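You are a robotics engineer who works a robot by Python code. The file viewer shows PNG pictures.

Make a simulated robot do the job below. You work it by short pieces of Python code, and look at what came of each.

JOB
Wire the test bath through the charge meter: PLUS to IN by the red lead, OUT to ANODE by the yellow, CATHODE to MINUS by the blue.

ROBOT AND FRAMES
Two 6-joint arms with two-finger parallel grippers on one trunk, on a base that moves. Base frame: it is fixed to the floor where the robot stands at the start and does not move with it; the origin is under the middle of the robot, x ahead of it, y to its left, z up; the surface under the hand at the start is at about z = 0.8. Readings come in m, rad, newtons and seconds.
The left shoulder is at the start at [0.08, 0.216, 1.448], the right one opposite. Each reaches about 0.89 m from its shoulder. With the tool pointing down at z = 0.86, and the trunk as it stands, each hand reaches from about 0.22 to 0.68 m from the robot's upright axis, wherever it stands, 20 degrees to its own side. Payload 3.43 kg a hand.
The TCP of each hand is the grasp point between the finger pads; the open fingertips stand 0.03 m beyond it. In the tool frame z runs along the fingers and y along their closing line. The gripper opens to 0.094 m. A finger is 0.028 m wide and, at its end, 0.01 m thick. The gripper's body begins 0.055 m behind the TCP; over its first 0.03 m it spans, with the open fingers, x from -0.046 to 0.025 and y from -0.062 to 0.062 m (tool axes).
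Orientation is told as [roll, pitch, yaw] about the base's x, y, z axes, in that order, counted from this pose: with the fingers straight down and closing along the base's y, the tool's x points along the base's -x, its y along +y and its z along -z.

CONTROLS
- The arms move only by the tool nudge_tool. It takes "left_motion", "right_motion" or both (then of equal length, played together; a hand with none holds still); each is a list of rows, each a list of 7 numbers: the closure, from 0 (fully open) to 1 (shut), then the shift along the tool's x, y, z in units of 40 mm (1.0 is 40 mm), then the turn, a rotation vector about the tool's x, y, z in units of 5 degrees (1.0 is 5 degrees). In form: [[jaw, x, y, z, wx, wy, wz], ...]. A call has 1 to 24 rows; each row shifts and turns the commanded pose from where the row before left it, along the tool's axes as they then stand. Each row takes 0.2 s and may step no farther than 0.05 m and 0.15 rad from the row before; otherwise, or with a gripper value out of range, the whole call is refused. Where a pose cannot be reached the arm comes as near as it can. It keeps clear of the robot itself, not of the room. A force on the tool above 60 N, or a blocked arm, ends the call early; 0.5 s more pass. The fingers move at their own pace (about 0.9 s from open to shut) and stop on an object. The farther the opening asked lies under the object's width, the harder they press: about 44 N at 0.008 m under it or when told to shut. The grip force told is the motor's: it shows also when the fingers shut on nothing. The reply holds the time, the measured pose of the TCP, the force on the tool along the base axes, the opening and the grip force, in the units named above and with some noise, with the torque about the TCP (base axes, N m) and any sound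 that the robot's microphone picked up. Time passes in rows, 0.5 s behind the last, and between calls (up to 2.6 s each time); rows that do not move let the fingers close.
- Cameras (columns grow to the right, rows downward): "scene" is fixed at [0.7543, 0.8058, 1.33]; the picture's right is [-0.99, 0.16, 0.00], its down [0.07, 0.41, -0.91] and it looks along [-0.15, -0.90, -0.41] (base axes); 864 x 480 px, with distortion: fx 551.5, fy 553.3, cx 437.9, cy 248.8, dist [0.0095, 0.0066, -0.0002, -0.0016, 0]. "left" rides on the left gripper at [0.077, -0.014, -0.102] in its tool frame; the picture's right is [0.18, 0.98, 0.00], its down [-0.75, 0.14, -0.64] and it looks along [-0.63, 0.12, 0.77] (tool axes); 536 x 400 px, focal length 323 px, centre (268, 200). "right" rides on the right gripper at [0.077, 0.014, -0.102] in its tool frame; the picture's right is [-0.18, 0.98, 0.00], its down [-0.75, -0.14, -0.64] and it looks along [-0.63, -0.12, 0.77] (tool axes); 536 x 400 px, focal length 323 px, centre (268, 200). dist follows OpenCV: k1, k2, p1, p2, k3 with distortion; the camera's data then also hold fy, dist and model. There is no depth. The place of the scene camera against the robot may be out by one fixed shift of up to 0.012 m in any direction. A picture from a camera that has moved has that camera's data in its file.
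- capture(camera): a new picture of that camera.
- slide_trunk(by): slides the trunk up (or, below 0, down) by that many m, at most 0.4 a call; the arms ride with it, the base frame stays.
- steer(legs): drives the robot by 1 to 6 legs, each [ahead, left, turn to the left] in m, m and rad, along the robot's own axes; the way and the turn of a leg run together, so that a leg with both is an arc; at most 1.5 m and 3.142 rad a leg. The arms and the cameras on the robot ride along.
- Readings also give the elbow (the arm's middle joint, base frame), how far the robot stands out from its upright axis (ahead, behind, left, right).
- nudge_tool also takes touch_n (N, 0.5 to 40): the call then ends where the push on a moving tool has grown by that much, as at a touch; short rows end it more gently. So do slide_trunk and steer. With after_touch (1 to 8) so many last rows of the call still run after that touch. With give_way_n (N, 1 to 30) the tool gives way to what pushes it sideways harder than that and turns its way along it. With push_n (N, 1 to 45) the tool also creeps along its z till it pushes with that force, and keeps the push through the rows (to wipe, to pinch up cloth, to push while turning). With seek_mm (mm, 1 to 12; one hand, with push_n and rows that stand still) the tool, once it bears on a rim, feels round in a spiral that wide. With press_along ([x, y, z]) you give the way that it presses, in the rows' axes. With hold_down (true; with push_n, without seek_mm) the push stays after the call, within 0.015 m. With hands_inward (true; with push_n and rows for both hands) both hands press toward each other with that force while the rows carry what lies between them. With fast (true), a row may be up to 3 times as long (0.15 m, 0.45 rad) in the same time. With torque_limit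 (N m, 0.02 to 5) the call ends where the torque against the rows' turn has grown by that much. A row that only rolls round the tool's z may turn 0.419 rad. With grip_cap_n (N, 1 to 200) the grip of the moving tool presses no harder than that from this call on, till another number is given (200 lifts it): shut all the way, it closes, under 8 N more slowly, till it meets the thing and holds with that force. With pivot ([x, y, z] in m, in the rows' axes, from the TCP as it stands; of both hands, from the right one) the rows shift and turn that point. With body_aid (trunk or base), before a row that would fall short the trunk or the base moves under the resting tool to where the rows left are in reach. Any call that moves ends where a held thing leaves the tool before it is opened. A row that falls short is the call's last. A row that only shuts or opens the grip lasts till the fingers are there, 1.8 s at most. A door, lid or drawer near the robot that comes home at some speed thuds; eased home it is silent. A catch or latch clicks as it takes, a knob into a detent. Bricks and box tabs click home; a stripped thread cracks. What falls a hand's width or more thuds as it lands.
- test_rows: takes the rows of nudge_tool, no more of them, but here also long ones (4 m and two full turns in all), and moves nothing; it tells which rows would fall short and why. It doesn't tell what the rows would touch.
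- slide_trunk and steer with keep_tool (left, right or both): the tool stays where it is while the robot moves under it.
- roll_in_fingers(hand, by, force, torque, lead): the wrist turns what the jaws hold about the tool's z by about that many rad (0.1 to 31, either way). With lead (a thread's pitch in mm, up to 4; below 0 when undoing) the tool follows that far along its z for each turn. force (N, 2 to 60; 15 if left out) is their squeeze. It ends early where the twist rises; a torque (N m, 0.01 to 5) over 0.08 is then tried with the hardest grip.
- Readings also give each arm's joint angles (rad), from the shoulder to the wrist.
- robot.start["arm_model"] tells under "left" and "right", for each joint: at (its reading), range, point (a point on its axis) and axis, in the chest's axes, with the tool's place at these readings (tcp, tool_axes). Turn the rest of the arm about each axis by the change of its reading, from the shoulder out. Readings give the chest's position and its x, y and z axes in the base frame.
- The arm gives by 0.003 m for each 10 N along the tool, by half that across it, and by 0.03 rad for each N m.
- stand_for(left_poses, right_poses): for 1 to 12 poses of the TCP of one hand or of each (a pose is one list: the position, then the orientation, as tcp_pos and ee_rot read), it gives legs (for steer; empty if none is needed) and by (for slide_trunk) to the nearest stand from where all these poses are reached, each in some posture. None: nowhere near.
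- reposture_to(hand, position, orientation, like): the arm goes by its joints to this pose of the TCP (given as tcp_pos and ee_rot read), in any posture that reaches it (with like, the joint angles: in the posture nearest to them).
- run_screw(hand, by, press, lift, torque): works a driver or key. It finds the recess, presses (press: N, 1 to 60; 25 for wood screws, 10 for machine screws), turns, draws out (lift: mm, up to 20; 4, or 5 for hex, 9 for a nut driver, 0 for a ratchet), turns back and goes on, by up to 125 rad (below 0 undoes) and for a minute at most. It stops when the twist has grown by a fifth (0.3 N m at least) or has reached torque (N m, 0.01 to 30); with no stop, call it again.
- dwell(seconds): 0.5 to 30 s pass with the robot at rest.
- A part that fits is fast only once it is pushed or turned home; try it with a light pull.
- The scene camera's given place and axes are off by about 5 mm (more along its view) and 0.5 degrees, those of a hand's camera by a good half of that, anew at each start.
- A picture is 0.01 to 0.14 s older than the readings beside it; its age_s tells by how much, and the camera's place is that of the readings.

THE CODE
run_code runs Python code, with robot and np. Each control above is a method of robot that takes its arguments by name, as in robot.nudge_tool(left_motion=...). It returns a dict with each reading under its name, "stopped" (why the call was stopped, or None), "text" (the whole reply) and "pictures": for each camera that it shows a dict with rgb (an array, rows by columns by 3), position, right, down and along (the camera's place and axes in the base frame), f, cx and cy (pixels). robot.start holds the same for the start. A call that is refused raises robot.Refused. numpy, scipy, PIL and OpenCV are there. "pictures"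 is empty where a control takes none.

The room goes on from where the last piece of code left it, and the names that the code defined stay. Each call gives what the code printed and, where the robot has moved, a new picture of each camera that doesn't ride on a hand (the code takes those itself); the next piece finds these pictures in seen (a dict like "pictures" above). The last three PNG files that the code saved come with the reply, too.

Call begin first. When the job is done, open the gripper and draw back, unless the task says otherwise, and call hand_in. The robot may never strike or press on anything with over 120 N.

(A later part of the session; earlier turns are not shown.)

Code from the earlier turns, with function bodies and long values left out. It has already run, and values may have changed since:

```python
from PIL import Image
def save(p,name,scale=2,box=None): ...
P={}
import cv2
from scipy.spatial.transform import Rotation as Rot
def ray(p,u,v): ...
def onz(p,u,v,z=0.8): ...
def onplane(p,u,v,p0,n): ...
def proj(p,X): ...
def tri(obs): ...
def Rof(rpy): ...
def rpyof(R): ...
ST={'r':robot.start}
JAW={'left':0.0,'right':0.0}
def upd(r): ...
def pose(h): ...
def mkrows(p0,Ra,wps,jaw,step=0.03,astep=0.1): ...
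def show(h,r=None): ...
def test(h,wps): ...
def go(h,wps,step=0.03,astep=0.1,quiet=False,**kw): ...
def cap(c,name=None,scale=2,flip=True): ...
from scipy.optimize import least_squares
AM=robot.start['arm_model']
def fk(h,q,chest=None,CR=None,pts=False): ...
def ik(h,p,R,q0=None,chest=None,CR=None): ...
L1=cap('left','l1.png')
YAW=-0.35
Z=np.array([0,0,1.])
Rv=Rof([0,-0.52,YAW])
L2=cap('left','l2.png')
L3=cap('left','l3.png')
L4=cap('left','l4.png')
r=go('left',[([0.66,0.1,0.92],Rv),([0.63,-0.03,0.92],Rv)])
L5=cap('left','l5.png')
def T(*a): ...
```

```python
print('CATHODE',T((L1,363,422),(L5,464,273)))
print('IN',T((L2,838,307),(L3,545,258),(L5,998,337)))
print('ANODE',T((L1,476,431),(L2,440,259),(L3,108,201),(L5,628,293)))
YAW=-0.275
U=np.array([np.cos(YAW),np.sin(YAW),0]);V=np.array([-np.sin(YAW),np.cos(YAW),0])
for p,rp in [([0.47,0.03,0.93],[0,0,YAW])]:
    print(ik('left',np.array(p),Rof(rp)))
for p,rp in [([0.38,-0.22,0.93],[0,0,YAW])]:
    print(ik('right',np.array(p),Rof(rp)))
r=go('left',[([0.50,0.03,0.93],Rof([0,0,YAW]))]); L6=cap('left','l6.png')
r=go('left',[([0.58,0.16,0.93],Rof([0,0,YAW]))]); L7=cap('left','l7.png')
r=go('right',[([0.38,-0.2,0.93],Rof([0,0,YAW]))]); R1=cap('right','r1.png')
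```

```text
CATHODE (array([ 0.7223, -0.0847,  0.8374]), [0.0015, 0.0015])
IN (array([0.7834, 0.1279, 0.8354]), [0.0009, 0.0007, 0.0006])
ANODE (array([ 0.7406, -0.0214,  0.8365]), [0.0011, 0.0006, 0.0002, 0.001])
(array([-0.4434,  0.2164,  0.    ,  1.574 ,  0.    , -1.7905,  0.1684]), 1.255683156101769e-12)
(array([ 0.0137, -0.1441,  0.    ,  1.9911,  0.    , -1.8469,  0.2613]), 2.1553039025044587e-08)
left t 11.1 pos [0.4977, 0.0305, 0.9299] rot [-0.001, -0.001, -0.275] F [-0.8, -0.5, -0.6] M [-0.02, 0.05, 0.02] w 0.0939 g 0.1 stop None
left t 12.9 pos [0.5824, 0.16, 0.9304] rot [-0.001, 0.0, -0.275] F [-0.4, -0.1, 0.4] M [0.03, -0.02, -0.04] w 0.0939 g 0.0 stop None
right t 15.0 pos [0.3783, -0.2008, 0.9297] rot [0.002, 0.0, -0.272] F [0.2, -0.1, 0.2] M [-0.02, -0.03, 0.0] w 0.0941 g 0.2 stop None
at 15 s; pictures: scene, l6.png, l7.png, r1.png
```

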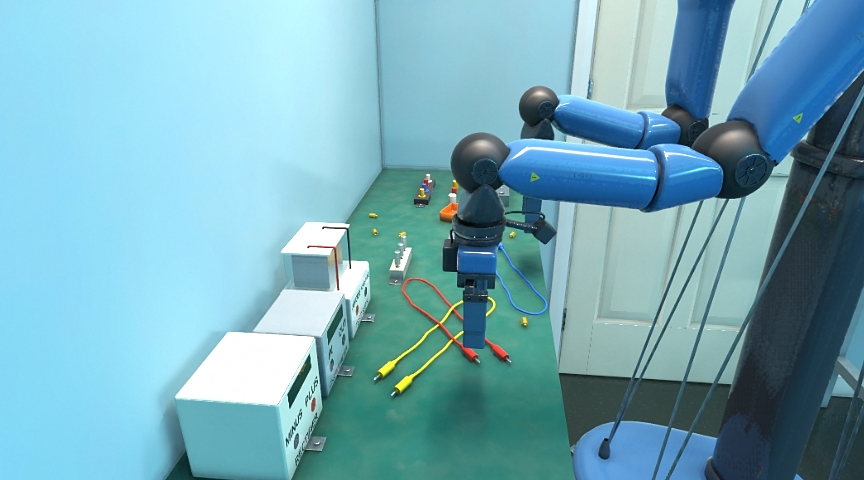

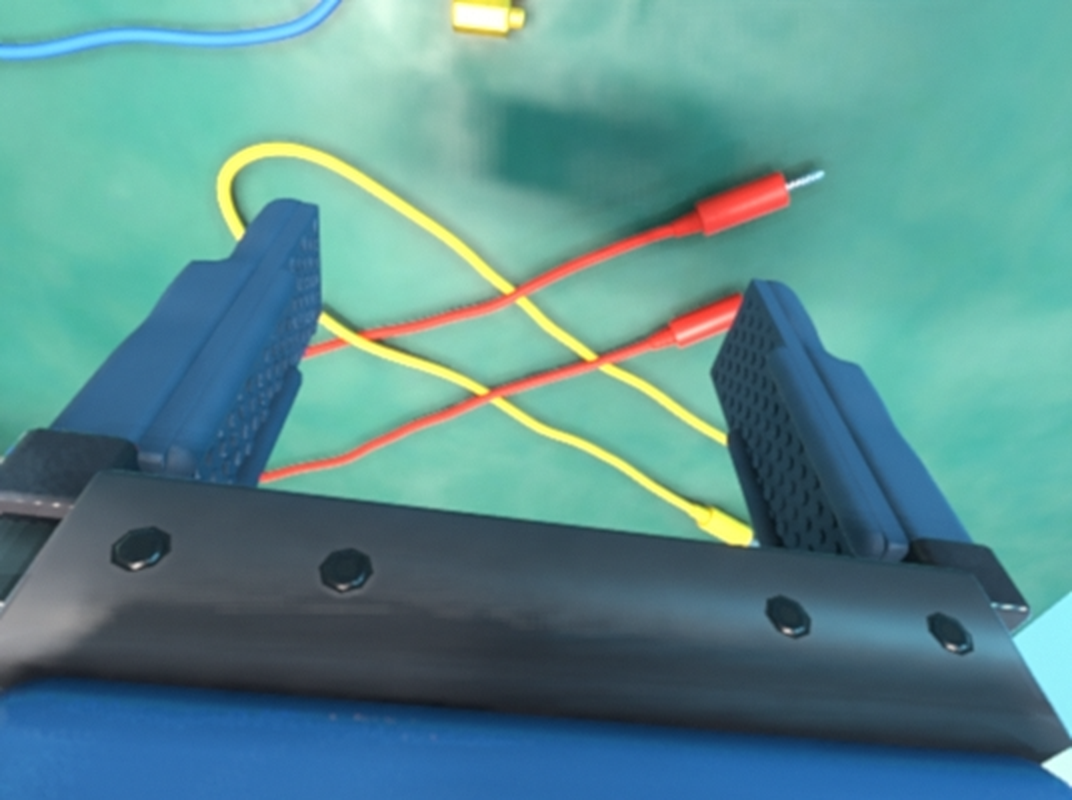

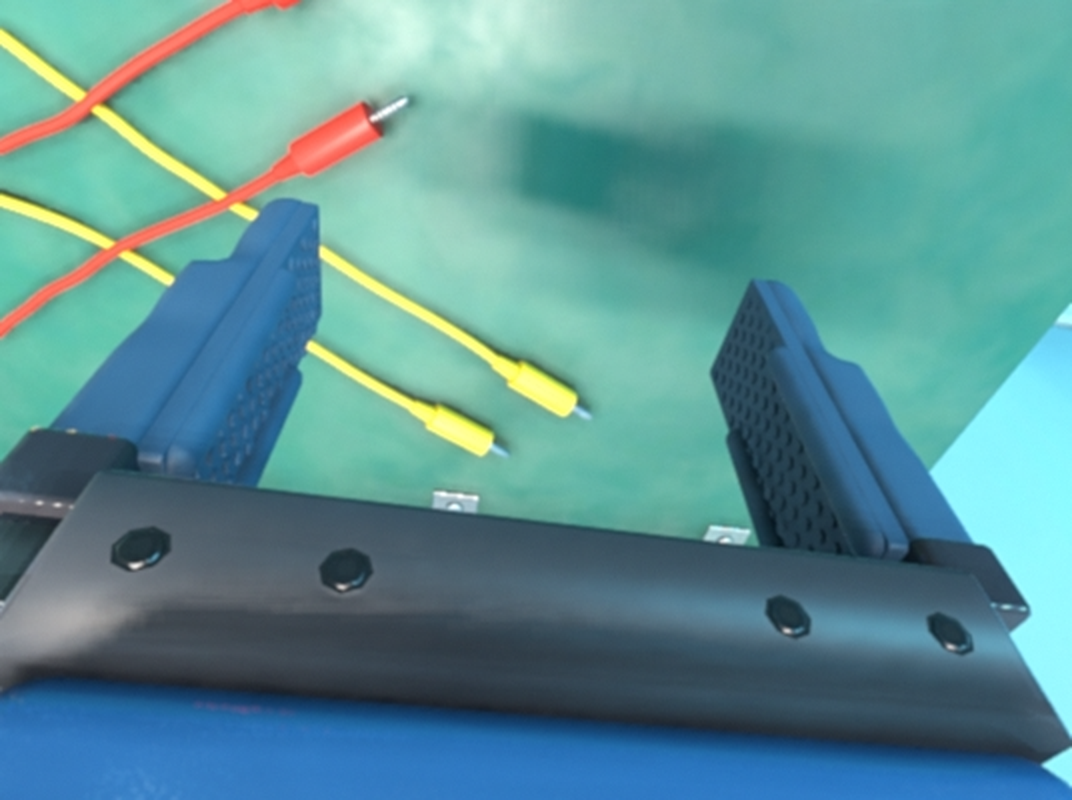

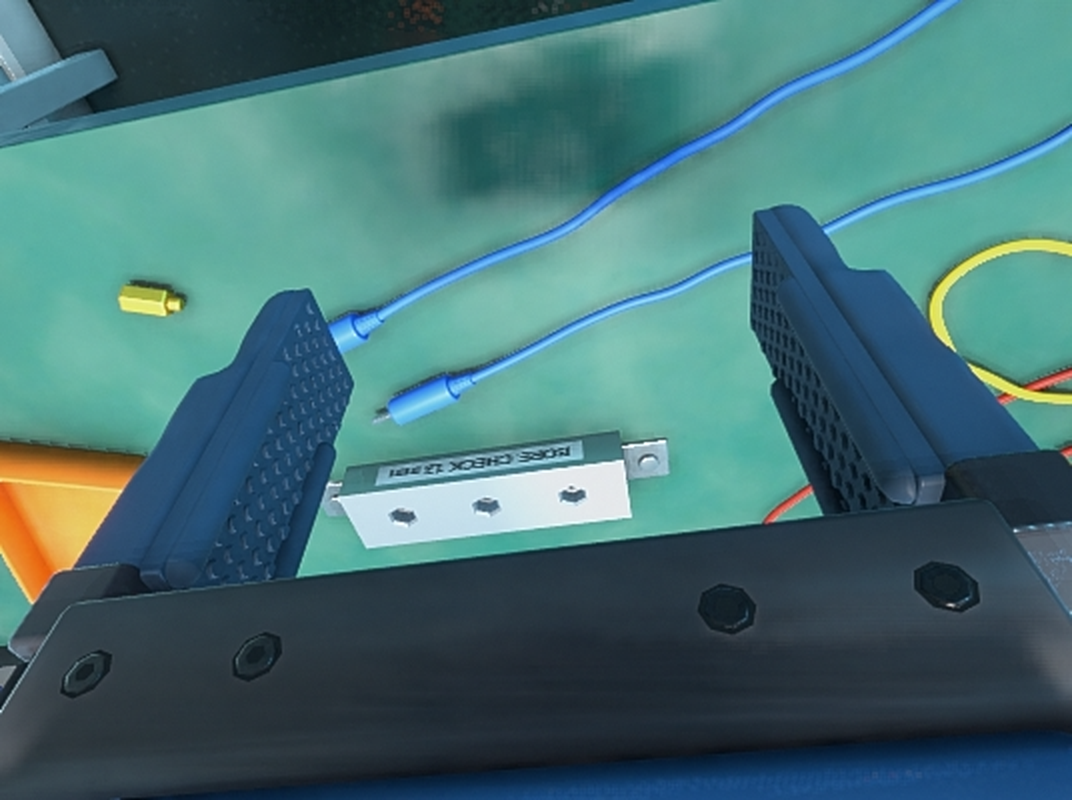

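```python
print('r1 tip',T((L1,718,45),(L7,410,100),(P['left'],193,124)))
print('r1 front',T((L1,688,64),(L7,372,120),(P['left'],163,130)))
print('r1 back',T((L1,620,101),(L7,298,160),(P['left'],97,143)))
print('r2 tip',T((L6,824,174),(P['left'],197,3)))
print('y1 tip',T((L7,509,455),(L2,895,132),(L3,538,56)))
print('y1 back',T((L7,431,417),(L2,805,69),(L1,677,317)))
for n,p,u,v in [('r2tip',L6,824,174),('r2f',L6,784,188),('r2b',L6,701,218),('y2tip',L7,592,417),('y2f',L7,571,405),('y2b',L7,515,375),('y1tip',L7,509,455),('y1f',L7,488,444),('y1b',L7,431,417),('b1tip',R1,374,419),('b1f',R1,392,412),('b1b',R1,452,390),('b2b',R1,358,328),('brass',L6,485,17),('brass2',R1,150,300)]:
    print(n,onz(p,u/2,v/2,0.808))
def ortho(p,x0=0.3,x1=0.9,y0=-0.45,y1=0.35,z=0.803,res=0.00075):
    xs=np.arange(x1,x0,-res);ys=np.arange(y1,y0,-res)
    X,Y=np.meshgrid(xs,ys,indexing='ij')
    W=np.stack([X,Y,np.full_like(X,z)],-1)-p['position']
    d=W@p['along'];x=W@p['right']/d;y=W@p['down']/d
    if 'dist' in p:
        k1,k2,p1,p2,k3=p['dist']; r2=x*x+y*y; f=1+k1*r2+k2*r2*r2
        x,y=x*f+2*p1*x*y+p2*(r2+2*x*x), y*f+p1*(r2+2*y*y)+2*p2*x*y
    u=p['cx']+p['f']*x-0.5;v=p['cy']+p.get('fy',p['f'])*y-0.5
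    u[d<=0]=-9
    im=cv2.remap(np.asarray(p['rgb']).astype(np.uint8),u.astype(np.float32),v.astype(np.float32),cv2.INTER_CUBIC)
    im=np.ascontiguousarray(im)
    for gx in np.arange(np.ceil(x0*10)/10,x1,0.1):
        r_=int((x1-gx)/res);cv2.line(im,(0,r_),(12,r_),(255,255,255),1);cv2.putText(im,'%.1f'%gx,(14,r_+4),0,0.45,(255,255,255),1)
        for gy in np.arange(np.ceil(y0*10)/10,y1,0.1):
            c=int((y1-gy)/res);cv2.drawMarker(im,(c,r_),(255,255,255),cv2.MARKER_CROSS,7,1)
    for gy in np.arange(np.ceil(y0*10)/10,y1,0.1):
        c=int((y1-gy)/res);cv2.putText(im,'%.1f'%gy,(c-12,14),0,0.45,(255,255,255),1)
    return im
r=go('left',[([0.55,0.3,0.98],Rof([0,-0.1,0]))])
S=cap('scene')
Image.fromarray(ortho(S)).save('map.png')
```

```text
r1 tip (array([0.559 , 0.1187, 0.8079]), [0.0007, 0.0015, 0.0011])
r1 front (array([0.5633, 0.1061, 0.8102]), [0.0003, 0.0009, 0.0006])
r1 back (array([0.5736, 0.0777, 0.8112]), [0.0006, 0.0013, 0.001])
r2 tip (array([0.5117, 0.1262, 0.8091]), [0.0003, 0.0003])
y1 tip (array([0.7249, 0.1334, 0.8046]), [0.0007, 0.0007, 0.0])
y1 back (array([0.6955, 0.1007, 0.807 ]), [0.0003, 0.0013, 0.0009])
r2tip [0.5124 0.1267 0.808 ]
r2f [0.5163 0.1135 0.808 ]
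r2b [0.525  0.0851 0.808 ]
y2tip [0.7014 0.1746 0.808 ]
y2f [0.6933 0.1654 0.808 ]
y2b [0.6741 0.1419 0.808 ]
y1tip [0.7225 0.1337 0.808 ]
y1f [0.7143 0.1246 0.808 ]
y1b [0.695  0.1008 0.808 ]
b1tip [ 0.4552 -0.3208  0.808 ]
b1f [ 0.4553 -0.3109  0.808 ]
b1b [ 0.4564 -0.2795  0.808 ]
b2b [ 0.4107 -0.2972  0.808 ]
brass [0.4546 0.0155 0.808 ]
brass2 [ 0.3628 -0.3638  0.808 ]
left t 16.6 pos [0.551, 0.2996, 0.9799] rot [-0.001, -0.105, -0.005] F [0.3, 0.6, -0.2] M [0.0, -0.02, -0.02] w 0.0939 g 0.1 stop None
at 17 s; pictures: scene, map.png
```

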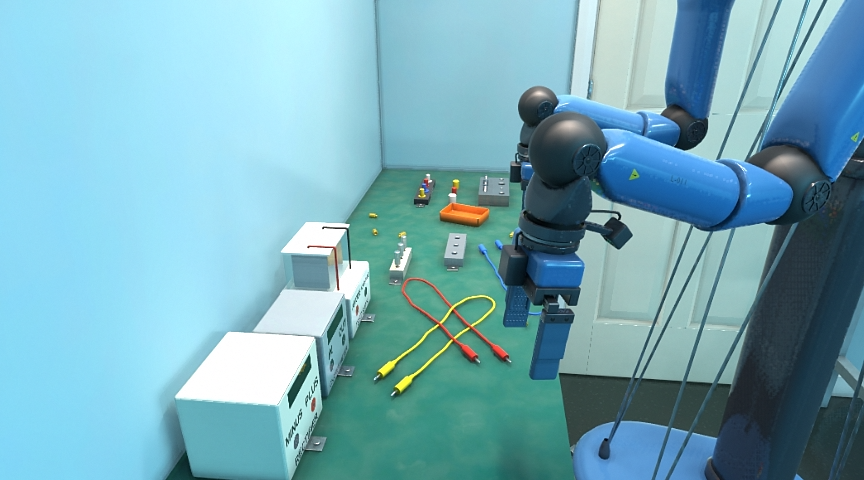

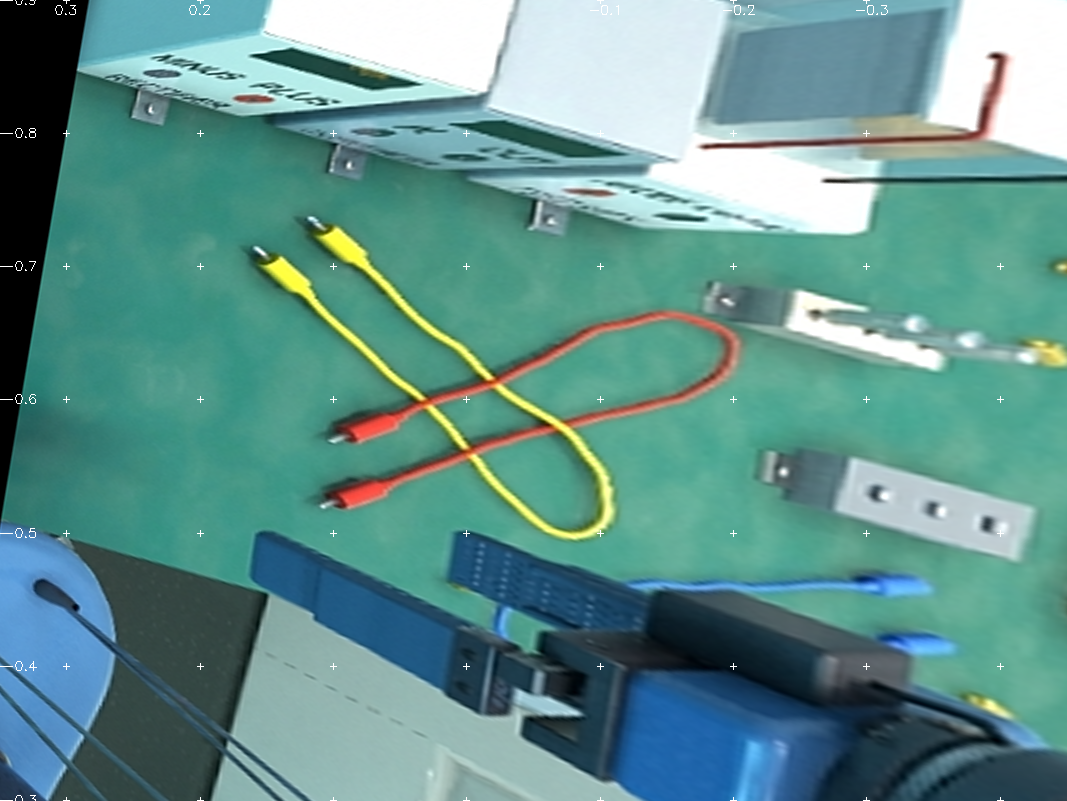

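```python
def UV(p): return np.array([np.dot(p[:3],U),np.dot(p[:3],V),p[2]])
def W(u,v,z): return u*U+v*V+z*Z
print('corner',UV(onz(P['left'],861/2,149/2)),'edge',UV(onz(P['left'],618/2,0)),UV(onz(R1,0,147/2)),UV(onz(R1,700/2,0)))
for z in (0.1,0.2,0.3): print('base',z,onz(S,574,462,z),onz(S,620,424,z),onz(S,605,455,z))
print(ik('left',np.array([0.36,0.3,0.9]),Rof([0,0.1,YAW])))
r=go('left',[([0.40,0.3,0.96],Rof([0,-0.1,YAW])),([0.30,0.3,0.9],Rof([0,0.0,YAW]))]); L8=cap('left','l8.png',1.5)
r=go('right',[([0.30,-0.2,0.9],Rof([0,0.0,YAW]))]); R2=cap('right','r2.png',1.5)
```

```text
corner [0.3864 0.5373 0.8   ] edge [0.3854 0.4076 0.8   ] [ 0.3851 -0.2751  0.8   ] [ 0.385  -0.0312  0.8   ]
base 0.1 [ 0.1633 -0.3216  0.1   ] [-0.0415 -0.4467  0.1   ] [ 0.0624 -0.3322  0.1   ]
base 0.2 [ 0.2114 -0.2299  0.2   ] [ 0.0232 -0.3449  0.2   ] [ 0.1186 -0.2397  0.2   ]
base 0.3 [ 0.2594 -0.1383  0.3   ] [ 0.0879 -0.2431  0.3   ] [ 0.1749 -0.1472  0.3   ]
(array([ 0.2554, -0.1318,  0.    ,  1.8766, -0.0524, -1.831 , -0.5417]), 8.922743228891705e-10)
left t 19.0 pos [0.2988, 0.2981, 0.902] rot [0.0, 0.005, -0.274] F [-0.2, -0.5, -0.4] M [-0.01, -0.01, -0.01] w 0.0939 g 0.1 stop None
right t 19.9 pos [0.3002, -0.1964, 0.9001] rot [-0.004, -0.003, -0.278] F [0.4, -0.8, -0.9] M [0.0, 0.01, 0.02] w 0.0941 g 0.1 stop None
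at 20 s; pictures: scene, l8.png, r2.png
```

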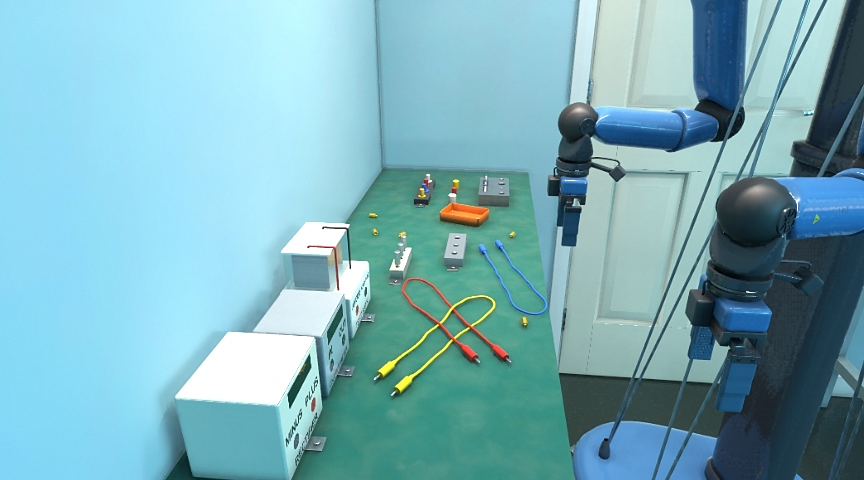

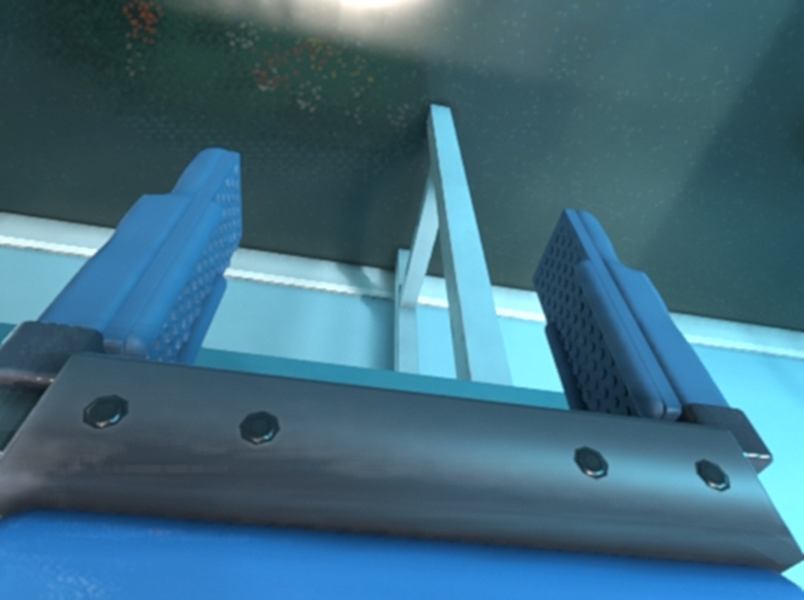

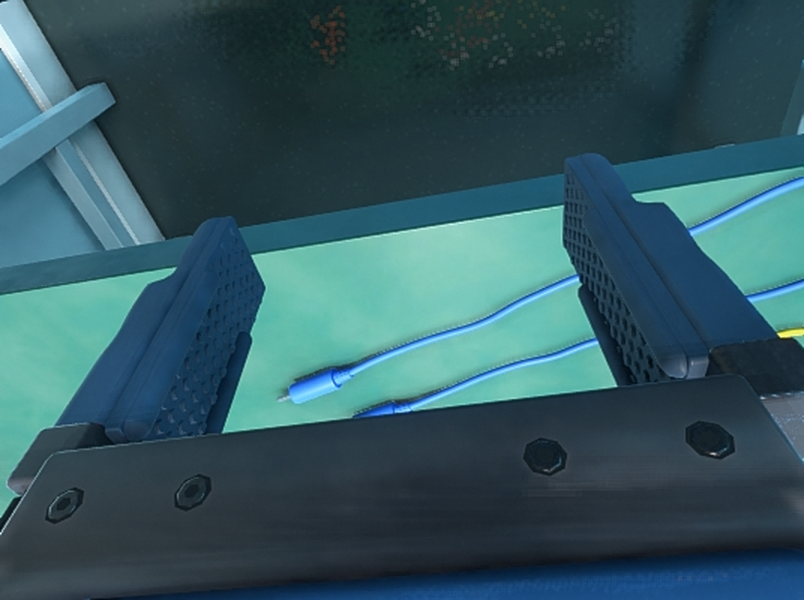

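```python
print('leg',UV(onz(L8,440/1.5,105/1.5,0)),UV(onz(R2,112/1.5,92/1.5,0)))
TH=0.40
def Rg(yaw,th=TH): return Rof([0,-th,yaw])
SV=dict(CATHODE=0.114,ANODE=0.18,OUT=0.269,IN=0.336,PLUS=0.421,MINUS=0.487)
poses={k:(W(0.69,v,0.861),Rg(YAW)) for k,v in SV.items()}
poses.update(r1=(np.array([0.572,0.08,0.833]),Rg(1.865)),r2=(np.array([0.525,0.087,0.833]),Rg(1.865)),y1=(np.array([0.695,0.10,0.833]),Rg(0.876)),y2=(np.array([0.675,0.142,0.833]),Rg(0.876)),
 b1=(np.array([0.456,-0.28,0.833]),Rg(-1.6)),b2=(np.array([0.41,-0.297,0.833]),Rg(-1.6)),r2hi=(np.array([0.525,0.087,0.92]),Rg(1.865)),b2hi=(np.array([0.41,-0.297,0.95]),Rg(-1.6)))
CRs=Rot.from_euler('z',YAW).as_matrix()
for (u,v,z) in [(0.05,0.16,1.448),(0.05,0.16,1.36),(0.05,0.16,1.28)]:
    print('stand',u,v,z)
    for h in ('left','right'):
        out=[]
        for k,(p,R) in poses.items():
            q,e=ik(h,p,R,[0,0.4,0,1.4,0,-1.7,0],W(u,v,z),CRs)
            out.append('%s:%s(el %.2f wr %.2f)'%(k,'ok' if e<1e-4 else 'NO%.3f'%e,q[3],q[5]))
        print(h,' '.join(out))
```

```text
leg [0.4337 0.4883 0.    ] [ 0.4525 -0.716   0.    ]
stand 0.05 0.16 1.448
left CATHODE:ok(el 0.51 wr -0.87) ANODE:ok(el 0.81 wr -0.98) OUT:ok(el 0.99 wr -1.03) IN:ok(el 1.05 wr -1.04) PLUS:ok(el 1.05 wr -1.04) MINUS:ok(el 0.99 wr -1.03) r1:ok(el 0.86 wr -1.66) r2:ok(el 1.09 wr -1.75) y1:ok(el 0.73 wr -1.25) y2:ok(el 1.00 wr -1.33) b1:NO0.028(el 0.22 wr -0.62) b2:NO0.028(el 0.22 wr -0.61) r2hi:NO0.006(el 1.42 wr -2.01) b2hi:ok(el 0.83 wr -1.15)
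right CATHODE:ok(el 0.88 wr -1.00) ANODE:ok(el 0.66 wr -0.93) OUT:NO0.017(el 0.22 wr -0.72) IN:NO0.045(el 0.22 wr -0.69) PLUS:NO0.086(el 0.22 wr -0.65) MINUS:NO0.121(el 0.22 wr -0.62) r1:ok(el 0.83 wr -1.36) r2:ok(el 1.09 wr -1.44) y1:NO0.010(el 0.22 wr -0.70) y2:NO0.004(el 0.22 wr -0.69) b1:ok(el 1.43 wr -1.38) b2:ok(el 1.55 wr -1.35) r2hi:ok(el 1.43 wr -1.71) b2hi:ok(el 1.92 wr -1.70)
stand 0.05 0.16 1.36
left CATHODE:ok(el 1.03 wr -1.25) ANODE:ok(el 1.19 wr -1.30) OUT:ok(el 1.33 wr -1.33) IN:ok(el 1.37 wr -1.34) PLUS:ok(el 1.37 wr -1.34) MINUS:ok(el 1.32 wr -1.33) r1:ok(el 1.25 wr -1.97) r2:NO0.007(el 1.43 wr -2.01) y1:ok(el 1.16 wr -1.57) y2:ok(el 1.36 wr -1.61) b1:ok(el 0.66 wr -1.04) b2:ok(el 0.67 wr -1.02) r2hi:NO0.063(el 1.73 wr -2.01) b2hi:ok(el 1.12 wr -1.43)
right CATHODE:ok(el 1.24 wr -1.31) ANODE:ok(el 1.10 wr -1.28) OUT:ok(el 0.78 wr -1.17) IN:NO0.007(el 0.22 wr -0.90) PLUS:NO0.049(el 0.22 wr -0.83) MINUS:NO0.085(el 0.22 wr -0.77) r1:ok(el 1.23 wr -1.66) r2:ok(el 1.43 wr -1.71) y1:ok(el 0.90 wr -1.18) y2:ok(el 0.95 wr -1.19) b1:ok(el 1.73 wr -1.64) b2:ok(el 1.84 wr -1.61) r2hi:ok(el 1.66 wr -1.95) b2hi:ok(el 2.13 wr -1.96)
stand 0.05 0.16 1.28
left CATHODE:ok(el 1.26 wr -1.49) ANODE:ok(el 1.40 wr -1.53) OUT:ok(el 1.53 wr -1.56) IN:ok(el 1.57 wr -1.57) PLUS:ok(el 1.57 wr -1.57) MINUS:ok(el 1.52 wr -1.56) r1:NO0.046(el 1.50 wr -2.01) r2:NO0.059(el 1.71 wr -2.01) y1:ok(el 1.40 wr -1.79) y2:ok(el 1.57 wr -1.83) b1:ok(el 1.02 wr -1.33) b2:ok(el 1.02 wr -1.32) r2hi:NO0.108(el 1.98 wr -2.01) b2hi:ok(el 1.27 wr -1.63)
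right CATHODE:ok(el 1.45 wr -1.54) ANODE:ok(el 1.32 wr -1.51) OUT:ok(el 1.06 wr -1.43) IN:ok(el 0.74 wr -1.30) PLUS:NO0.024(el 0.22 wr -1.00) MINUS:NO0.059(el 0.22 wr -0.92) r1:ok(el 1.46 wr -1.89) r2:ok(el 1.64 wr -1.93) y1:ok(el 1.18 wr -1.44) y2:ok(el 1.22 wr -1.44) b1:ok(el 1.94 wr -1.87) b2:ok(el 2.05 wr -1.85) r2hi:NO0.030(el 1.84 wr -2.01) b2hi:NO0.032(el 2.30 wr -2.01)
at 20 s; pictures: none, as the robot has not moved
```

```python
r=go('left',[([0.33,0.28,0.97],Rof([0,-0.25,0]))])
r=go('right',[([0.33,-0.28,0.97],Rof([0,-0.25,0]))])
tgt=W(0.05,0.17,0)
r=upd(robot.steer(legs=[[0,0,YAW+0.002],[0.047,0.17,0]]))
print(r['text'])
```

```text
left t 21.1 pos [0.3304, 0.2791, 0.9684] rot [-0.003, -0.248, 0.001] F [-0.9, -0.1, -0.2] M [-0.01, 0.0, 0.0] w 0.0939 g 0.1 stop None
right t 22.4 pos [0.331, -0.2839, 0.9692] rot [0.007, -0.251, 0.002] F [-0.6, 0.4, 0.0] M [0.01, -0.03, -0.03] w 0.0941 g 0.1 stop None
time_s: 25.3
left_tcp_pos: [0.485, 0.3337, 0.9687]
left_ee_rot: [-0.001, -0.251, -0.272]
left_force: [-0.1, -0.4, 0.0]
left_moment: [0.01, 0.04, -0.02]
left_width: 0.0939
left_grasp_force: 0.0
left_joint angles: [0.314, -0.389, 0.0, 2.293, 0.077, -1.663, -0.298]
left_elbow: [0.1219, 0.3338, 1.0986]
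right_tcp_pos: [0.3341, -0.2095, 0.9708]
right_ee_rot: [-0.007, -0.25, -0.267]
right_force: [0.0, -0.2, 0.7]
right_moment: [0.02, 0.01, 0.02]
right_width: 0.0941
right_grasp_force: 0.2
right_joint angles: [0.323, -0.382, 0.0, 2.292, 0.077, -1.67, -0.309]
right_elbow: [0.0268, -0.0243, 1.0983]
trunk travel left (down, up): [-0.779, 0.061]
robot x, y, heading: [0.0898, 0.151, -0.27]
stands out: [0.361, 0.381, 0.379, 0.356]
chest position: [0.0908, 0.1542, 1.4491]
chest axes: [[0.9635, -0.2679, -0.0007], [0.2679, 0.9635, -0.0019], [0.0012, 0.0017, 1.0]]
at 25 s; pictures: scene
```

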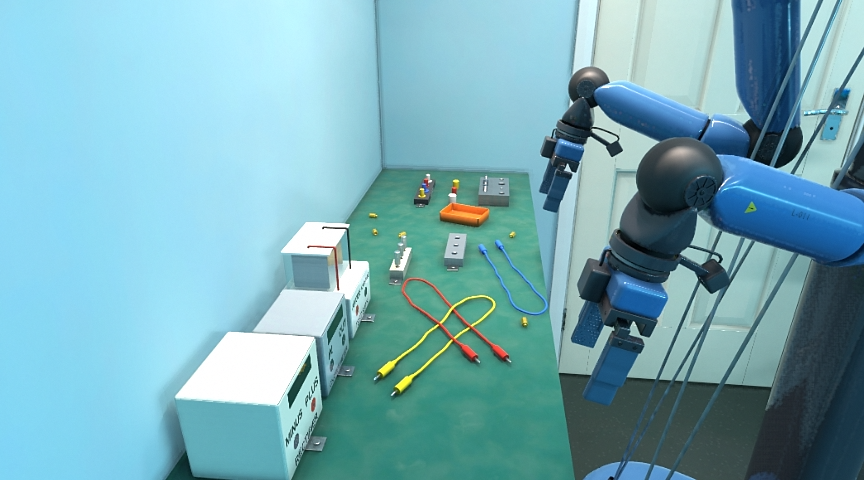

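```python
def jaw(h,w,n=3):
    JAW[h]=float(np.clip(1-w/0.094,0,1))
    r=upd(robot.nudge_tool(**{h+'_motion':[[JAW[h],0,0,0,0,0,0]]*n})); show(h,r); return r
def settle(h,n=2):
    return upd(robot.nudge_tool(**{h+'_motion':[[JAW[h],0,0,0,0,0,0]]*n}))
def mv(h,wps,**kw):
    r=go(h,wps,quiet=True,**kw)
    if r['stopped']: show(h,r); print(r['text']); return r
    r=settle(h); show(h,r)
    e=np.array(wps[-1][0])-pose(h)[0]
    if np.linalg.norm(e)>0.003: print('  ERR',e)
    return r
def dirv(y): return np.array([np.cos(y),np.sin(y),0])
JAW['left']=1-0.04/0.094
b=np.array([0.674,0.142,0.808]); ya=0.885
r=mv('left',[(W(0.5,0.4,0.95),Rg(0)),(b+[0,0,0.09],Rg(ya))])
A1=cap('left','l.png')
```

```text
left t 29.1 pos [0.6717, 0.1397, 0.8984] rot [-0.001, -0.404, 0.89] F [0.4, -0.3, 0.1] M [-0.01, 0.02, 0.01] w 0.0406 g 0.1 stop None
  ERR [ 0.0023  0.0023 -0.0004]
at 29 s; pictures: scene, l.png
```

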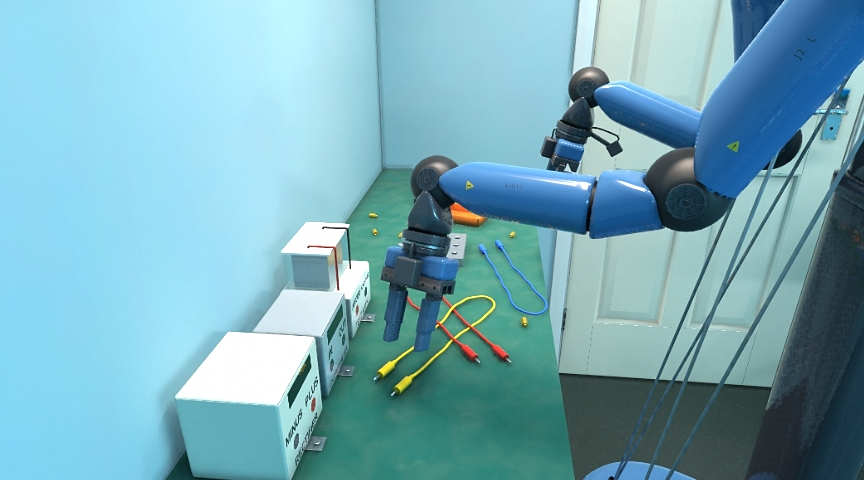

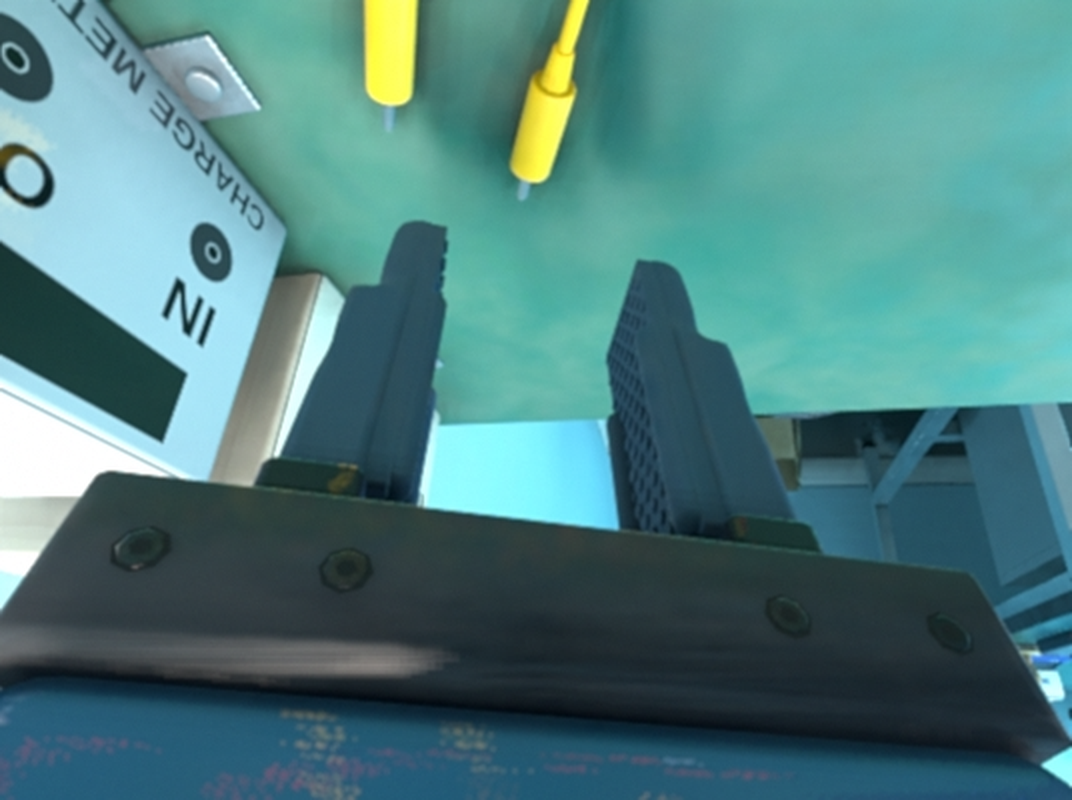

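```python
for i in range(5):
    p=cap('left'); r=ST['r']; print(r['time_s'],r['left_tcp_pos'],r['left_ee_rot'],p['position'],p['along'])
for n,u,v in [('tip',523,197),('front',530,168),('back',553,90),('y1tip',390,128)]:
    print(n,onz(A1,u/2,v/2,0.8075))
print('y2tip',T((A1,523,197),(L7,592,417)))
print('y1tip',T((A1,390,128),(L7,509,455),(L2,895,132),(L3,538,56)))
print('IN',T((A1,212,252),(L2,838,307),(L3,545,258),(L5,998,337)))
print('OUT',T((A1,15,58),(L1,622,443),(L2,671,287),(L3,362,234),(L4,96,194)))
print('screw meter',T((A1,203,85),(L1,675,395),(L2,765,208),(L3,465,152),(L4,200,113)))
```

```text
29.1 [0.6717, 0.1397, 0.8984] [-0.001, -0.404, 0.89] [0.6144 0.0423 0.961 ] [ 0.4649  0.7588 -0.4562]
29.1 [0.6717, 0.1397, 0.8984] [-0.001, -0.404, 0.89] [0.6144 0.0423 0.961 ] [ 0.4649  0.7588 -0.4562]
29.1 [0.6717, 0.1397, 0.8984] [-0.001, -0.404, 0.89] [0.6144 0.0423 0.961 ] [ 0.4649  0.7588 -0.4562]
29.1 [0.6717, 0.1397, 0.8984] [-0.001, -0.404, 0.89] [0.6144 0.0423 0.961 ] [ 0.4649  0.7588 -0.4562]
29.1 [0.6717, 0.1397, 0.8984] [-0.001, -0.404, 0.89] [0.6144 0.0423 0.961 ] [ 0.4649  0.7588 -0.4562]
tip [0.7044 0.1708 0.8075]
front [0.6963 0.1613 0.8075]
back [0.6773 0.1405 0.8075]
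y1tip [0.726  0.1306 0.8075]
y2tip (array([0.7071, 0.1749, 0.8022]), [0.0004, 0.0004])
y1tip (array([0.7275, 0.1333, 0.8026]), [0.0017, 0.0004, 0.0015, 0.0009])
IN (array([0.7865, 0.1278, 0.8343]), [0.0027, 0.0012, 0.0004, 0.0021])
OUT (array([0.7668, 0.0628, 0.8354]), [0.0025, 0.0003, 0.0013, 0.0006, 0.0011])
screw meter (array([0.7638, 0.0981, 0.8034]), [0.0036, 0.0015, 0.0017, 0.0008, 0.0012])
at 29 s; pictures: none, as the robot has not moved
```

```python
CAL=[L1,L2,L3,L4,L5,L6,L7,A1]
for (u,v,z,y,th) in [(0.60,0.33,0.90,YAW+0.6,0.45),(0.62,0.36,0.89,YAW,0.4),(0.61,0.36,0.90,YAW-0.6,0.45),(0.60,0.30,0.91,YAW-1.0,0.45),(0.60,0.22,0.90,YAW-0.3,0.65),(0.63,0.19,0.91,YAW+0.3,0.3),(0.55,0.30,0.92,YAW,0.6)]:
    r=mv('left',[(W(u,v,z),Rg(y,th))]); upd(robot.dwell(seconds=0.5)); CAL.append(cap('left'))
SOCK={k:W(0.719,v,0.8355) for k,v in SV.items()}
def findsock(p,X,dbg=False):
    if np.dot(X-p['position'],p['along'])<0.03: return None
    c=proj(p,X); im=np.asarray(p['rgb']).astype(np.uint8)
    rad=max(np.linalg.norm(proj(p,X+0.009*V)-c),np.linalg.norm(proj(p,X+0.009*Z)-c))
    h=int(rad*1.7+7); x0,y0=int(c[0])-h,int(c[1])-h
    if x0<0 or y0<0 or x0+2*h>=im.shape[1] or y0+2*h>=im.shape[0]: return None
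    k=4; sub=cv2.resize(im[y0:y0+2*h,x0:x0+2*h],None,fx=k,fy=k,interpolation=cv2.INTER_CUBIC)
    g=sub[...,1].astype(float); thr=(np.percentile(g,85)+np.percentile(g,6))/2
    cs,_=cv2.findContours((g<thr).astype(np.uint8),cv2.RETR_EXTERNAL,cv2.CHAIN_APPROX_NONE)
    best=None
    for cn in cs:
        if len(cn)<30: continue
        (ex,ey),(a,b_),an=cv2.fitEllipse(cn); ar=cv2.contourArea(cn)
        if cn.min()<=0 or cn.max()>=2*h*k-1: continue
        if abs(ar/(np.pi*a*b_/4)-1)<0.03 and 0.75<max(a,b_)/2/k/rad<1.3 and ar/cv2.contourArea(cv2.convexHull(cn))>0.96:
            q=np.array([x0+(ex+0.5)/k,y0+(ey+0.5)/k])
            if best is None or np.linalg.norm(q-c)<np.linalg.norm(best-c): best=q
    return best
OBS=[]
for i,p in enumerate(CAL):
    s=''
    for k,X in SOCK.items():
        q=findsock(p,X)
        if q is not None: OBS.append((i,k,q)); s+=' %s%s'%(k,np.round(q-proj(p,X),1))
    print(i,s)
```

```text
left t 31.2 pos [0.6681, 0.1561, 0.899] rot [0.002, -0.447, 0.325] F [-0.7, -0.3, -0.4] M [-0.02, 0.0, -0.01] w 0.0406 g 0.1 stop None
left t 34.2 pos [0.694, 0.1775, 0.8906] rot [0.0, -0.403, -0.278] F [0.5, -0.4, -0.3] M [-0.01, -0.02, -0.02] w 0.0406 g 0.0 stop None
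left t 36.8 pos [0.6851, 0.1797, 0.9011] rot [-0.002, -0.454, -0.874] F [-0.1, -0.5, -0.2] M [-0.04, 0.03, -0.01] w 0.0406 g 0.0 stop None
left t 39.4 pos [0.6584, 0.1254, 0.9084] rot [0.004, -0.447, -1.282] F [0.4, 0.9, -0.1] M [0.0, 0.0, 0.01] w 0.0406 g 0.0 stop None
left t 43.0 pos [0.6371, 0.0504, 0.901] rot [-0.001, -0.647, -0.571] F [-0.1, -0.3, 0.1] M [0.0, 0.02, 0.02] w 0.0406 g 0.1 stop None
left t 45.9 pos [0.6596, 0.0133, 0.9104] rot [0.004, -0.301, 0.02] F [1.1, 0.6, -0.2] M [-0.02, -0.04, 0.0] w 0.0406 g 0.1 stop None
left t 48.7 pos [0.6099, 0.1397, 0.9179] rot [-0.007, -0.602, -0.267] F [-1.5, 0.4, -0.6] M [-0.01, 0.01, -0.06] w 0.0406 g 0.1 stop None
0  CATHODE[-0.4  1.4] ANODE[-0.3  1.2] OUT[-0.3  1.2] MINUS[-0.7  1.1]
1  ANODE[0.2 0.2] OUT[ 0.1 -0.1] IN[-1.2 -0.3]
2  ANODE[0.3 1.5] OUT[1.  1.3] IN[0.1 1. ] MINUS[1.1 0.8]
3  OUT[-0.4  1.1] PLUS[-0.3  1.2] MINUS[-0.5  1. ]
4  CATHODE[2.3 0.9] ANODE[2.1 0.8] OUT[1.9 0.5] IN[0.5 0.3]
5 
6 
7  IN[-8.5  0.3]
8  OUT[-0.9  4.6] PLUS[-1.1  2.7]
9  OUT[0.9 3. ] MINUS[0.5 2.2]
10  CATHODE[0.4 0.6] OUT[1.6 0.8] PLUS[3.2 1.2]
11  CATHODE[ 2.  -0.2] ANODE[ 2.5 -0.1] IN[3.8 0.4]
12  ANODE[-0.4 -0.3] OUT[-0.1 -0.5] IN[-1.5 -0.6]
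13  CATHODE[-0.6  2.3] PLUS[-0.6  0.5] MINUS[-0.8  0.2]
14  CATHODE[0.2 0.6] ANODE[-0.   0.4] IN[-1.8 -0.3] MINUS[-2.1 -0.6]
at 49 s; pictures: scene
```

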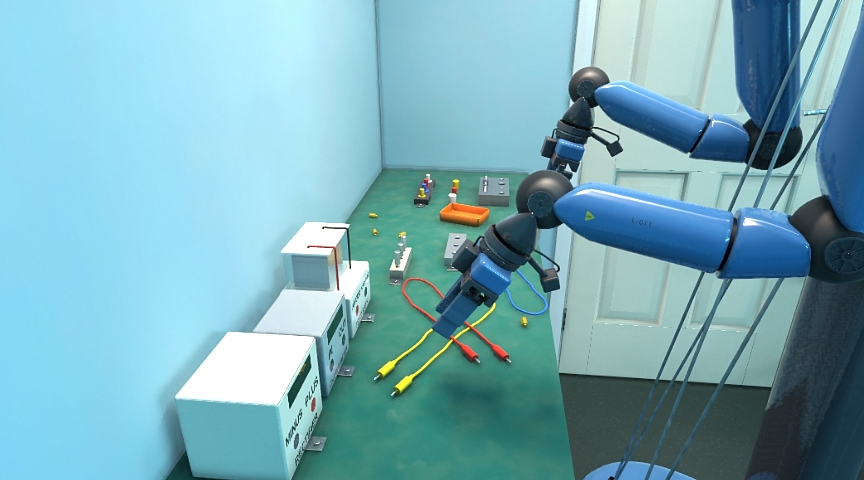

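```python
def corr(p,c):
    C=np.array([p['right'],p['down'],p['along']]).T
    u_,s_,vt=np.linalg.svd(C); C=u_@vt
    q=dict(p); q['position']=p['position']+C@c[:3]
    C2=C@Rot.from_rotvec(c[3:6]).as_matrix()
    q['right'],q['down'],q['along']=C2.T
    return q
names=list(SOCK)
def res(x):
    out=[]
    for i,k,q in OBS:
        j=names.index(k); out+=list(proj(corr(CAL[i],x[:6]),x[6+3*j:9+3*j])-q)
    return np.r_[np.array(out)/0.5,x[:3]/0.003,x[3:6]/0.005]
x0=np.r_[np.zeros(6),np.concatenate([SOCK[k] for k in names])]
s=least_squares(res,x0,x_scale=0.001)
print(s.x[:6],np.sqrt(np.mean((s.fun[:-6]*0.5)**2)))
cov=np.linalg.inv(s.jac.T@s.jac); print(np.sqrt(np.diag(cov))[:9])
CC={'left':s.x[:6].copy(),'right':np.zeros(6)}
for j,k in enumerate(names):
    SOCK[k]=s.x[6+3*j:9+3*j].copy(); print(k,SOCK[k],UV(SOCK[k]))
for (i,k,q),e in zip(OBS,s.fun[:-6].reshape(-1,2)*0.5): print(i,k,np.round(e,1),end='; ')
def Tc(*a): return tri([(corr(p,CC['left']),u/2,v/2) for p,u,v in a])
print()
print('y2tip',Tc((A1,523,197),(L7,592,417)))
print('y1tip',Tc((A1,390,128),(L7,509,455),(L2,895,132),(L3,538,56)))
print('r1 tip',Tc((L1,718,45),(L7,410,100),(P['left'],193,124)))
print('screw meter',Tc((A1,203,85),(L1,675,395),(L2,765,208),(L3,465,152),(L4,200,113)))
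```

```text
[ 0.0003 -0.0013  0.003  -0.0033  0.0037  0.0042] 0.734017666667545
[0.0005 0.0011 0.0004 0.0015 0.0015 0.0009 0.0005 0.0004 0.0011]
CATHODE [ 0.7259 -0.0837  0.8343] [0.7213 0.1166 0.8343]
ANODE [ 0.7438 -0.0207  0.8343] [0.7215 0.1821 0.8343]
OUT [0.7679 0.0653 0.8348] [0.7213 0.2713 0.8348]
IN [0.7863 0.1281 0.8345] [0.722  0.3368 0.8345]
PLUS [0.8082 0.2111 0.8359] [0.7205 0.4226 0.8359]
MINUS [0.8262 0.274  0.8357] [0.7208 0.488  0.8357]
0 CATHODE [ 0.8 -0.1]; 0 ANODE [ 0.4 -0.2]; 0 OUT [ 0.7 -0.2]; 0 MINUS [ 0.4 -0.8]; 1 ANODE [0.4 0.5]; 1 OUT [1.1 1. ]; 1 IN [0.  0.7]; 2 ANODE [-0.5 -0.2]; 2 OUT [-0.3  0.1]; 2 IN [-1.1  0. ]; 2 MINUS [-1.   0.1]; 3 OUT [0.1 0.6]; 3 PLUS [0.3 0.4]; 3 MINUS [0.2 0.2]; 4 CATHODE [-1.1 -0.3]; 4 ANODE [-1.4 -0.5]; 4 OUT [-0.9 -0.2]; 4 IN [-2.1 -0.5]; 7 IN [0.9 0.2]; 8 OUT [-1.3 -1.6]; 8 PLUS [-0.3 -0.9]; 9 OUT [-0.4 -0.7]; 9 MINUS [-0.6 -0.8]; 10 CATHODE [ 0.2 -0.1]; 10 OUT [ 0.3 -0.2]; 10 PLUS [-0.2 -0.2]; 11 CATHODE [-0.3 -0.3]; 11 ANODE [-0.4 -0.4]; 11 IN [-0.2 -0.7]; 12 ANODE [1.6 0.3]; 12 OUT [2.2 0.7]; 12 IN [1.3 0.4]; 13 CATHODE [0.5 0.6]; 13 PLUS [0.4 0.7]; 13 MINUS [-0.1  0.4]; 14 CATHODE [-0.3  0.3]; 14 ANODE [-0.2  0.3]; 14 IN [0.6 0.5]; 14 MINUS [1.5 0.9]; 
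y2tip (array([0.7062, 0.176 , 0.8025]), [0.0001, 0.0001])
y1tip (array([0.7275, 0.1344, 0.8028]), [0.0004, 0.0004, 0.0002, 0.0003])
r1 tip (array([0.5612, 0.1202, 0.8037]), [0.0006, 0.0011, 0.0008])
screw meter (array([0.7653, 0.0998, 0.8023]), [0.0013, 0.0011, 0.001, 0.0005, 0.0006])
at 49 s; pictures: none, as the robot has not moved
```

```python
def capc(h,name=None,scale=2):
    p=cap(h,name,scale); return corr(p,CC[h])
A1c=corr(A1,CC['left'])
for z in (0.804,0.807):
    t_,b_=onz(A1c,523/2,197/2,z),onz(A1c,553/2,90/2,z); print(z,t_,b_,np.arctan2(*(t_-b_)[[1,0]]),np.linalg.norm(t_-b_))
print('y2back',Tc((A1,553,90),(L7,515,375)))
b=np.array([0.6775,0.143,0.806]); ya=0.85
r=mv('left',[(b+[0,0,0.1],Rg(0.2)),(b+[0,0,0.085],Rg(ya))])
r=mv('left',[(b+[0,0,0.05],Rg(ya))])
A2=capc('left','l.png')
```

```text
0.804 [0.7054 0.1748 0.804 ] [0.6781 0.1441 0.804 ] 0.8423181205434244 0.04107388492641582
0.807 [0.7037 0.1722 0.807 ] [0.6769 0.1422 0.807 ] 0.8423181205434234 0.04027594284801265
y2back (array([0.6772, 0.1433, 0.8046]), [0.0007, 0.0007])
left t 52.6 pos [0.6771, 0.141, 0.8935] rot [0.003, -0.397, 0.848] F [-0.5, 0.7, 0.2] M [0.01, 0.01, 0.05] w 0.0406 g 0.0 stop None
  ERR [ 0.0004  0.002  -0.0025]
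left t 54.0 pos [0.6792, 0.1428, 0.8537] rot [-0.002, -0.404, 0.849] F [-0.2, 0.9, 1.0] M [-0.02, 0.0, 0.01] w 0.0406 g 0.1 stop None
at 54 s; pictures: scene, l.png
```

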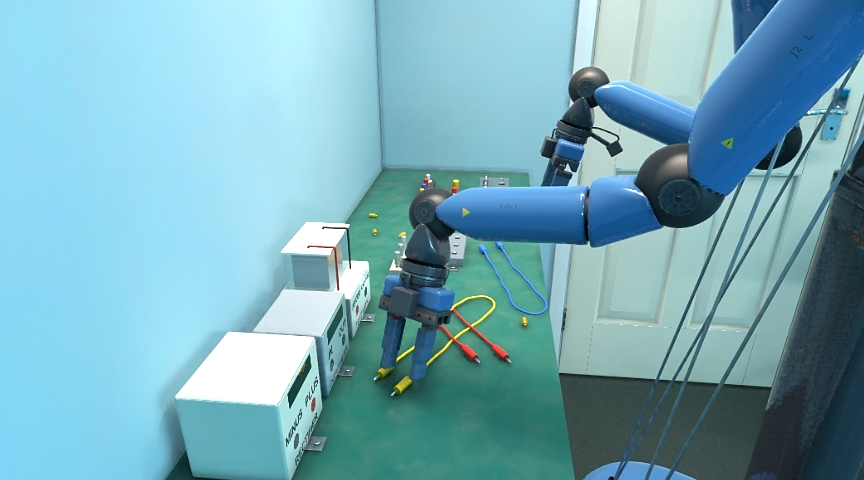

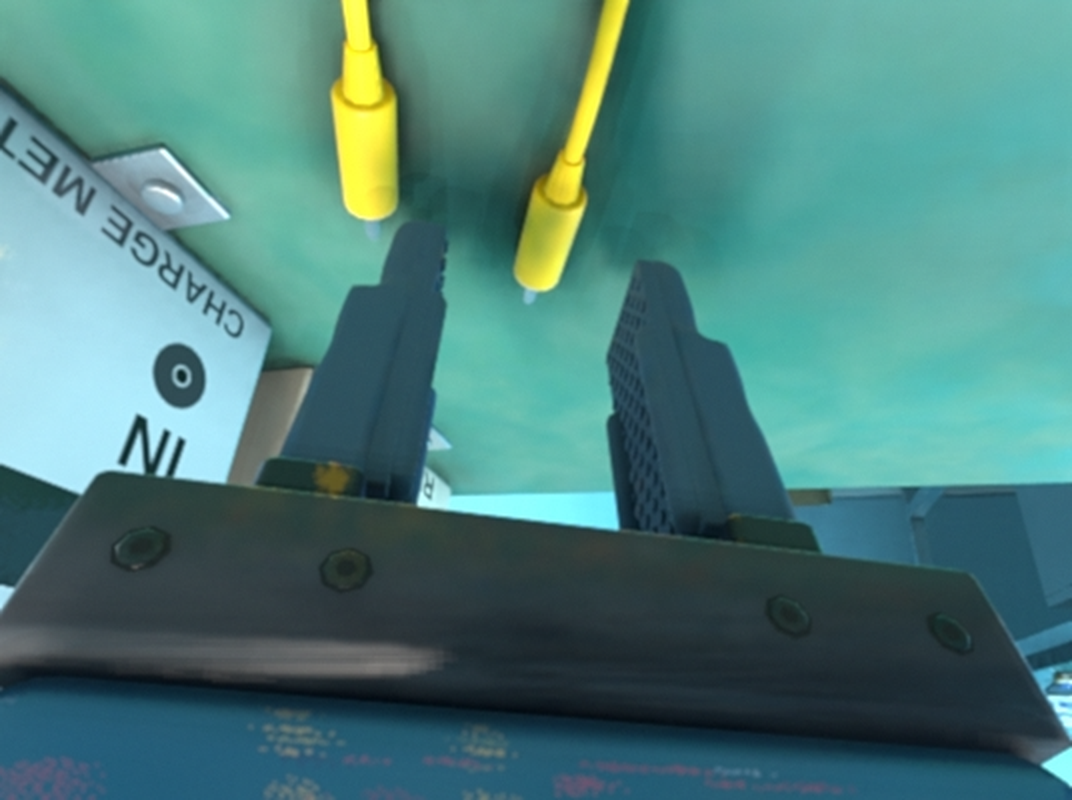

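```python
def rel(h,d,step=0.03,quiet=False,still=0,**kw):
    p,R=pose(h)
    rows=mkrows(p,R,[(p+np.array(d),R)],JAW[h],step)+[[JAW[h],0,0,0,0,0,0]]*still
    r=upd(robot.nudge_tool(**{h+'_motion':rows},**kw))
    if not quiet: show(h,r)
    return r
def inhand(h,X):
    p,R=pose(h); f=-R[:,0].copy(); f[2]=0; f/=np.linalg.norm(f); l=np.cross(Z,f); d=X-p
    return np.array([d@f,d@l,d[2]])
for n,u,v in [('tip',529,301),('back',559,199)]:
    X=onz(A2,u/2,v/2,0.805); print(n,X,inhand('left',X))
print(tri([(A2,529/2,301/2),(A1c,523/2,197/2),(corr(L7,CC['left']),592/2,417/2)]))
jaw('left',0.032)
r=rel('left',[0,0,-0.014])
r=rel('left',[0,0,-0.016],step=0.001,touch_n=3)
print(r['text'])
A3=capc('left','l.png')
```

```text
tip [0.7045 0.1752 0.805 ] [ 0.0411  0.0024 -0.0487]
back [0.6772 0.1446 0.805 ] [ 0.      0.0028 -0.0487]
(array([0.7054, 0.1759, 0.8036]), [0.0007, 0.0007, 0.0003])
left t 55.0 pos [0.6783, 0.1426, 0.8541] rot [-0.002, -0.404, 0.849] F [0.1, -0.6, 0.0] M [0.01, 0.04, -0.02] w 0.0325 g 0.0 stop None
left t 55.6 pos [0.68, 0.1432, 0.841] rot [-0.004, -0.404, 0.849] F [0.2, 0.0, 0.2] M [0.02, 0.01, 0.0] w 0.0325 g 0.0 stop None
left t 58.2 pos [0.6783, 0.1437, 0.8333] rot [-0.002, -0.404, 0.849] F [-0.5, 0.3, 0.3] M [0.05, -0.02, 0.05] w 0.0325 g 0.7 stop stopped in row 11 (left hand): the force on the tool changed by as much as was asked; the commanded pose now lies on the row's line, as far along as the tool got
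time_s: 58.2
left_tcp_pos: [0.6783, 0.1437, 0.8333]
left_ee_rot: [-0.002, -0.404, 0.849]
left_force: [-0.5, 0.3, 0.3]
left_moment: [0.05, -0.02, 0.05]
left_width: 0.0325
left_grasp_force: 0.7
left_joint angles: [-0.295, 0.387, 0.0, 0.967, -0.414, -1.309, 1.515]
left_elbow: [0.3697, 0.2433, 1.1241]
right_tcp_pos: [0.3328, -0.2113, 0.9695]
right_ee_rot: [-0.001, -0.249, -0.268]
right_force: [-0.1, 0.1, 0.5]
right_moment: [-0.04, 0.0, -0.04]
right_width: 0.0941
right_grasp_force: 0.1
right_joint angles: [0.323, -0.382, 0.0, 2.292, 0.077, -1.67, -0.309]
right_elbow: [0.0268, -0.0243, 1.0983]
left joints allow a turn about the tool's z of: [4.538, -1.396]
trunk travel left (down, up): [-0.779, 0.061]
robot x, y, heading: [0.0896, 0.1507, -0.27]
stands out: [0.612, 0.381, 0.379, 0.357]
chest position: [0.0896, 0.151, 1.4491]
chest axes: [[0.9634, -0.268, -0.0001], [0.268, 0.9634, 0.0001], [0.0, -0.0001, 1.0]]
stopped in row 11 (left hand): the force on the tool changed by as much as was asked; the commanded pose now lies on the row's line, as far along as the tool got
at 58 s; pictures: scene, l.png
```

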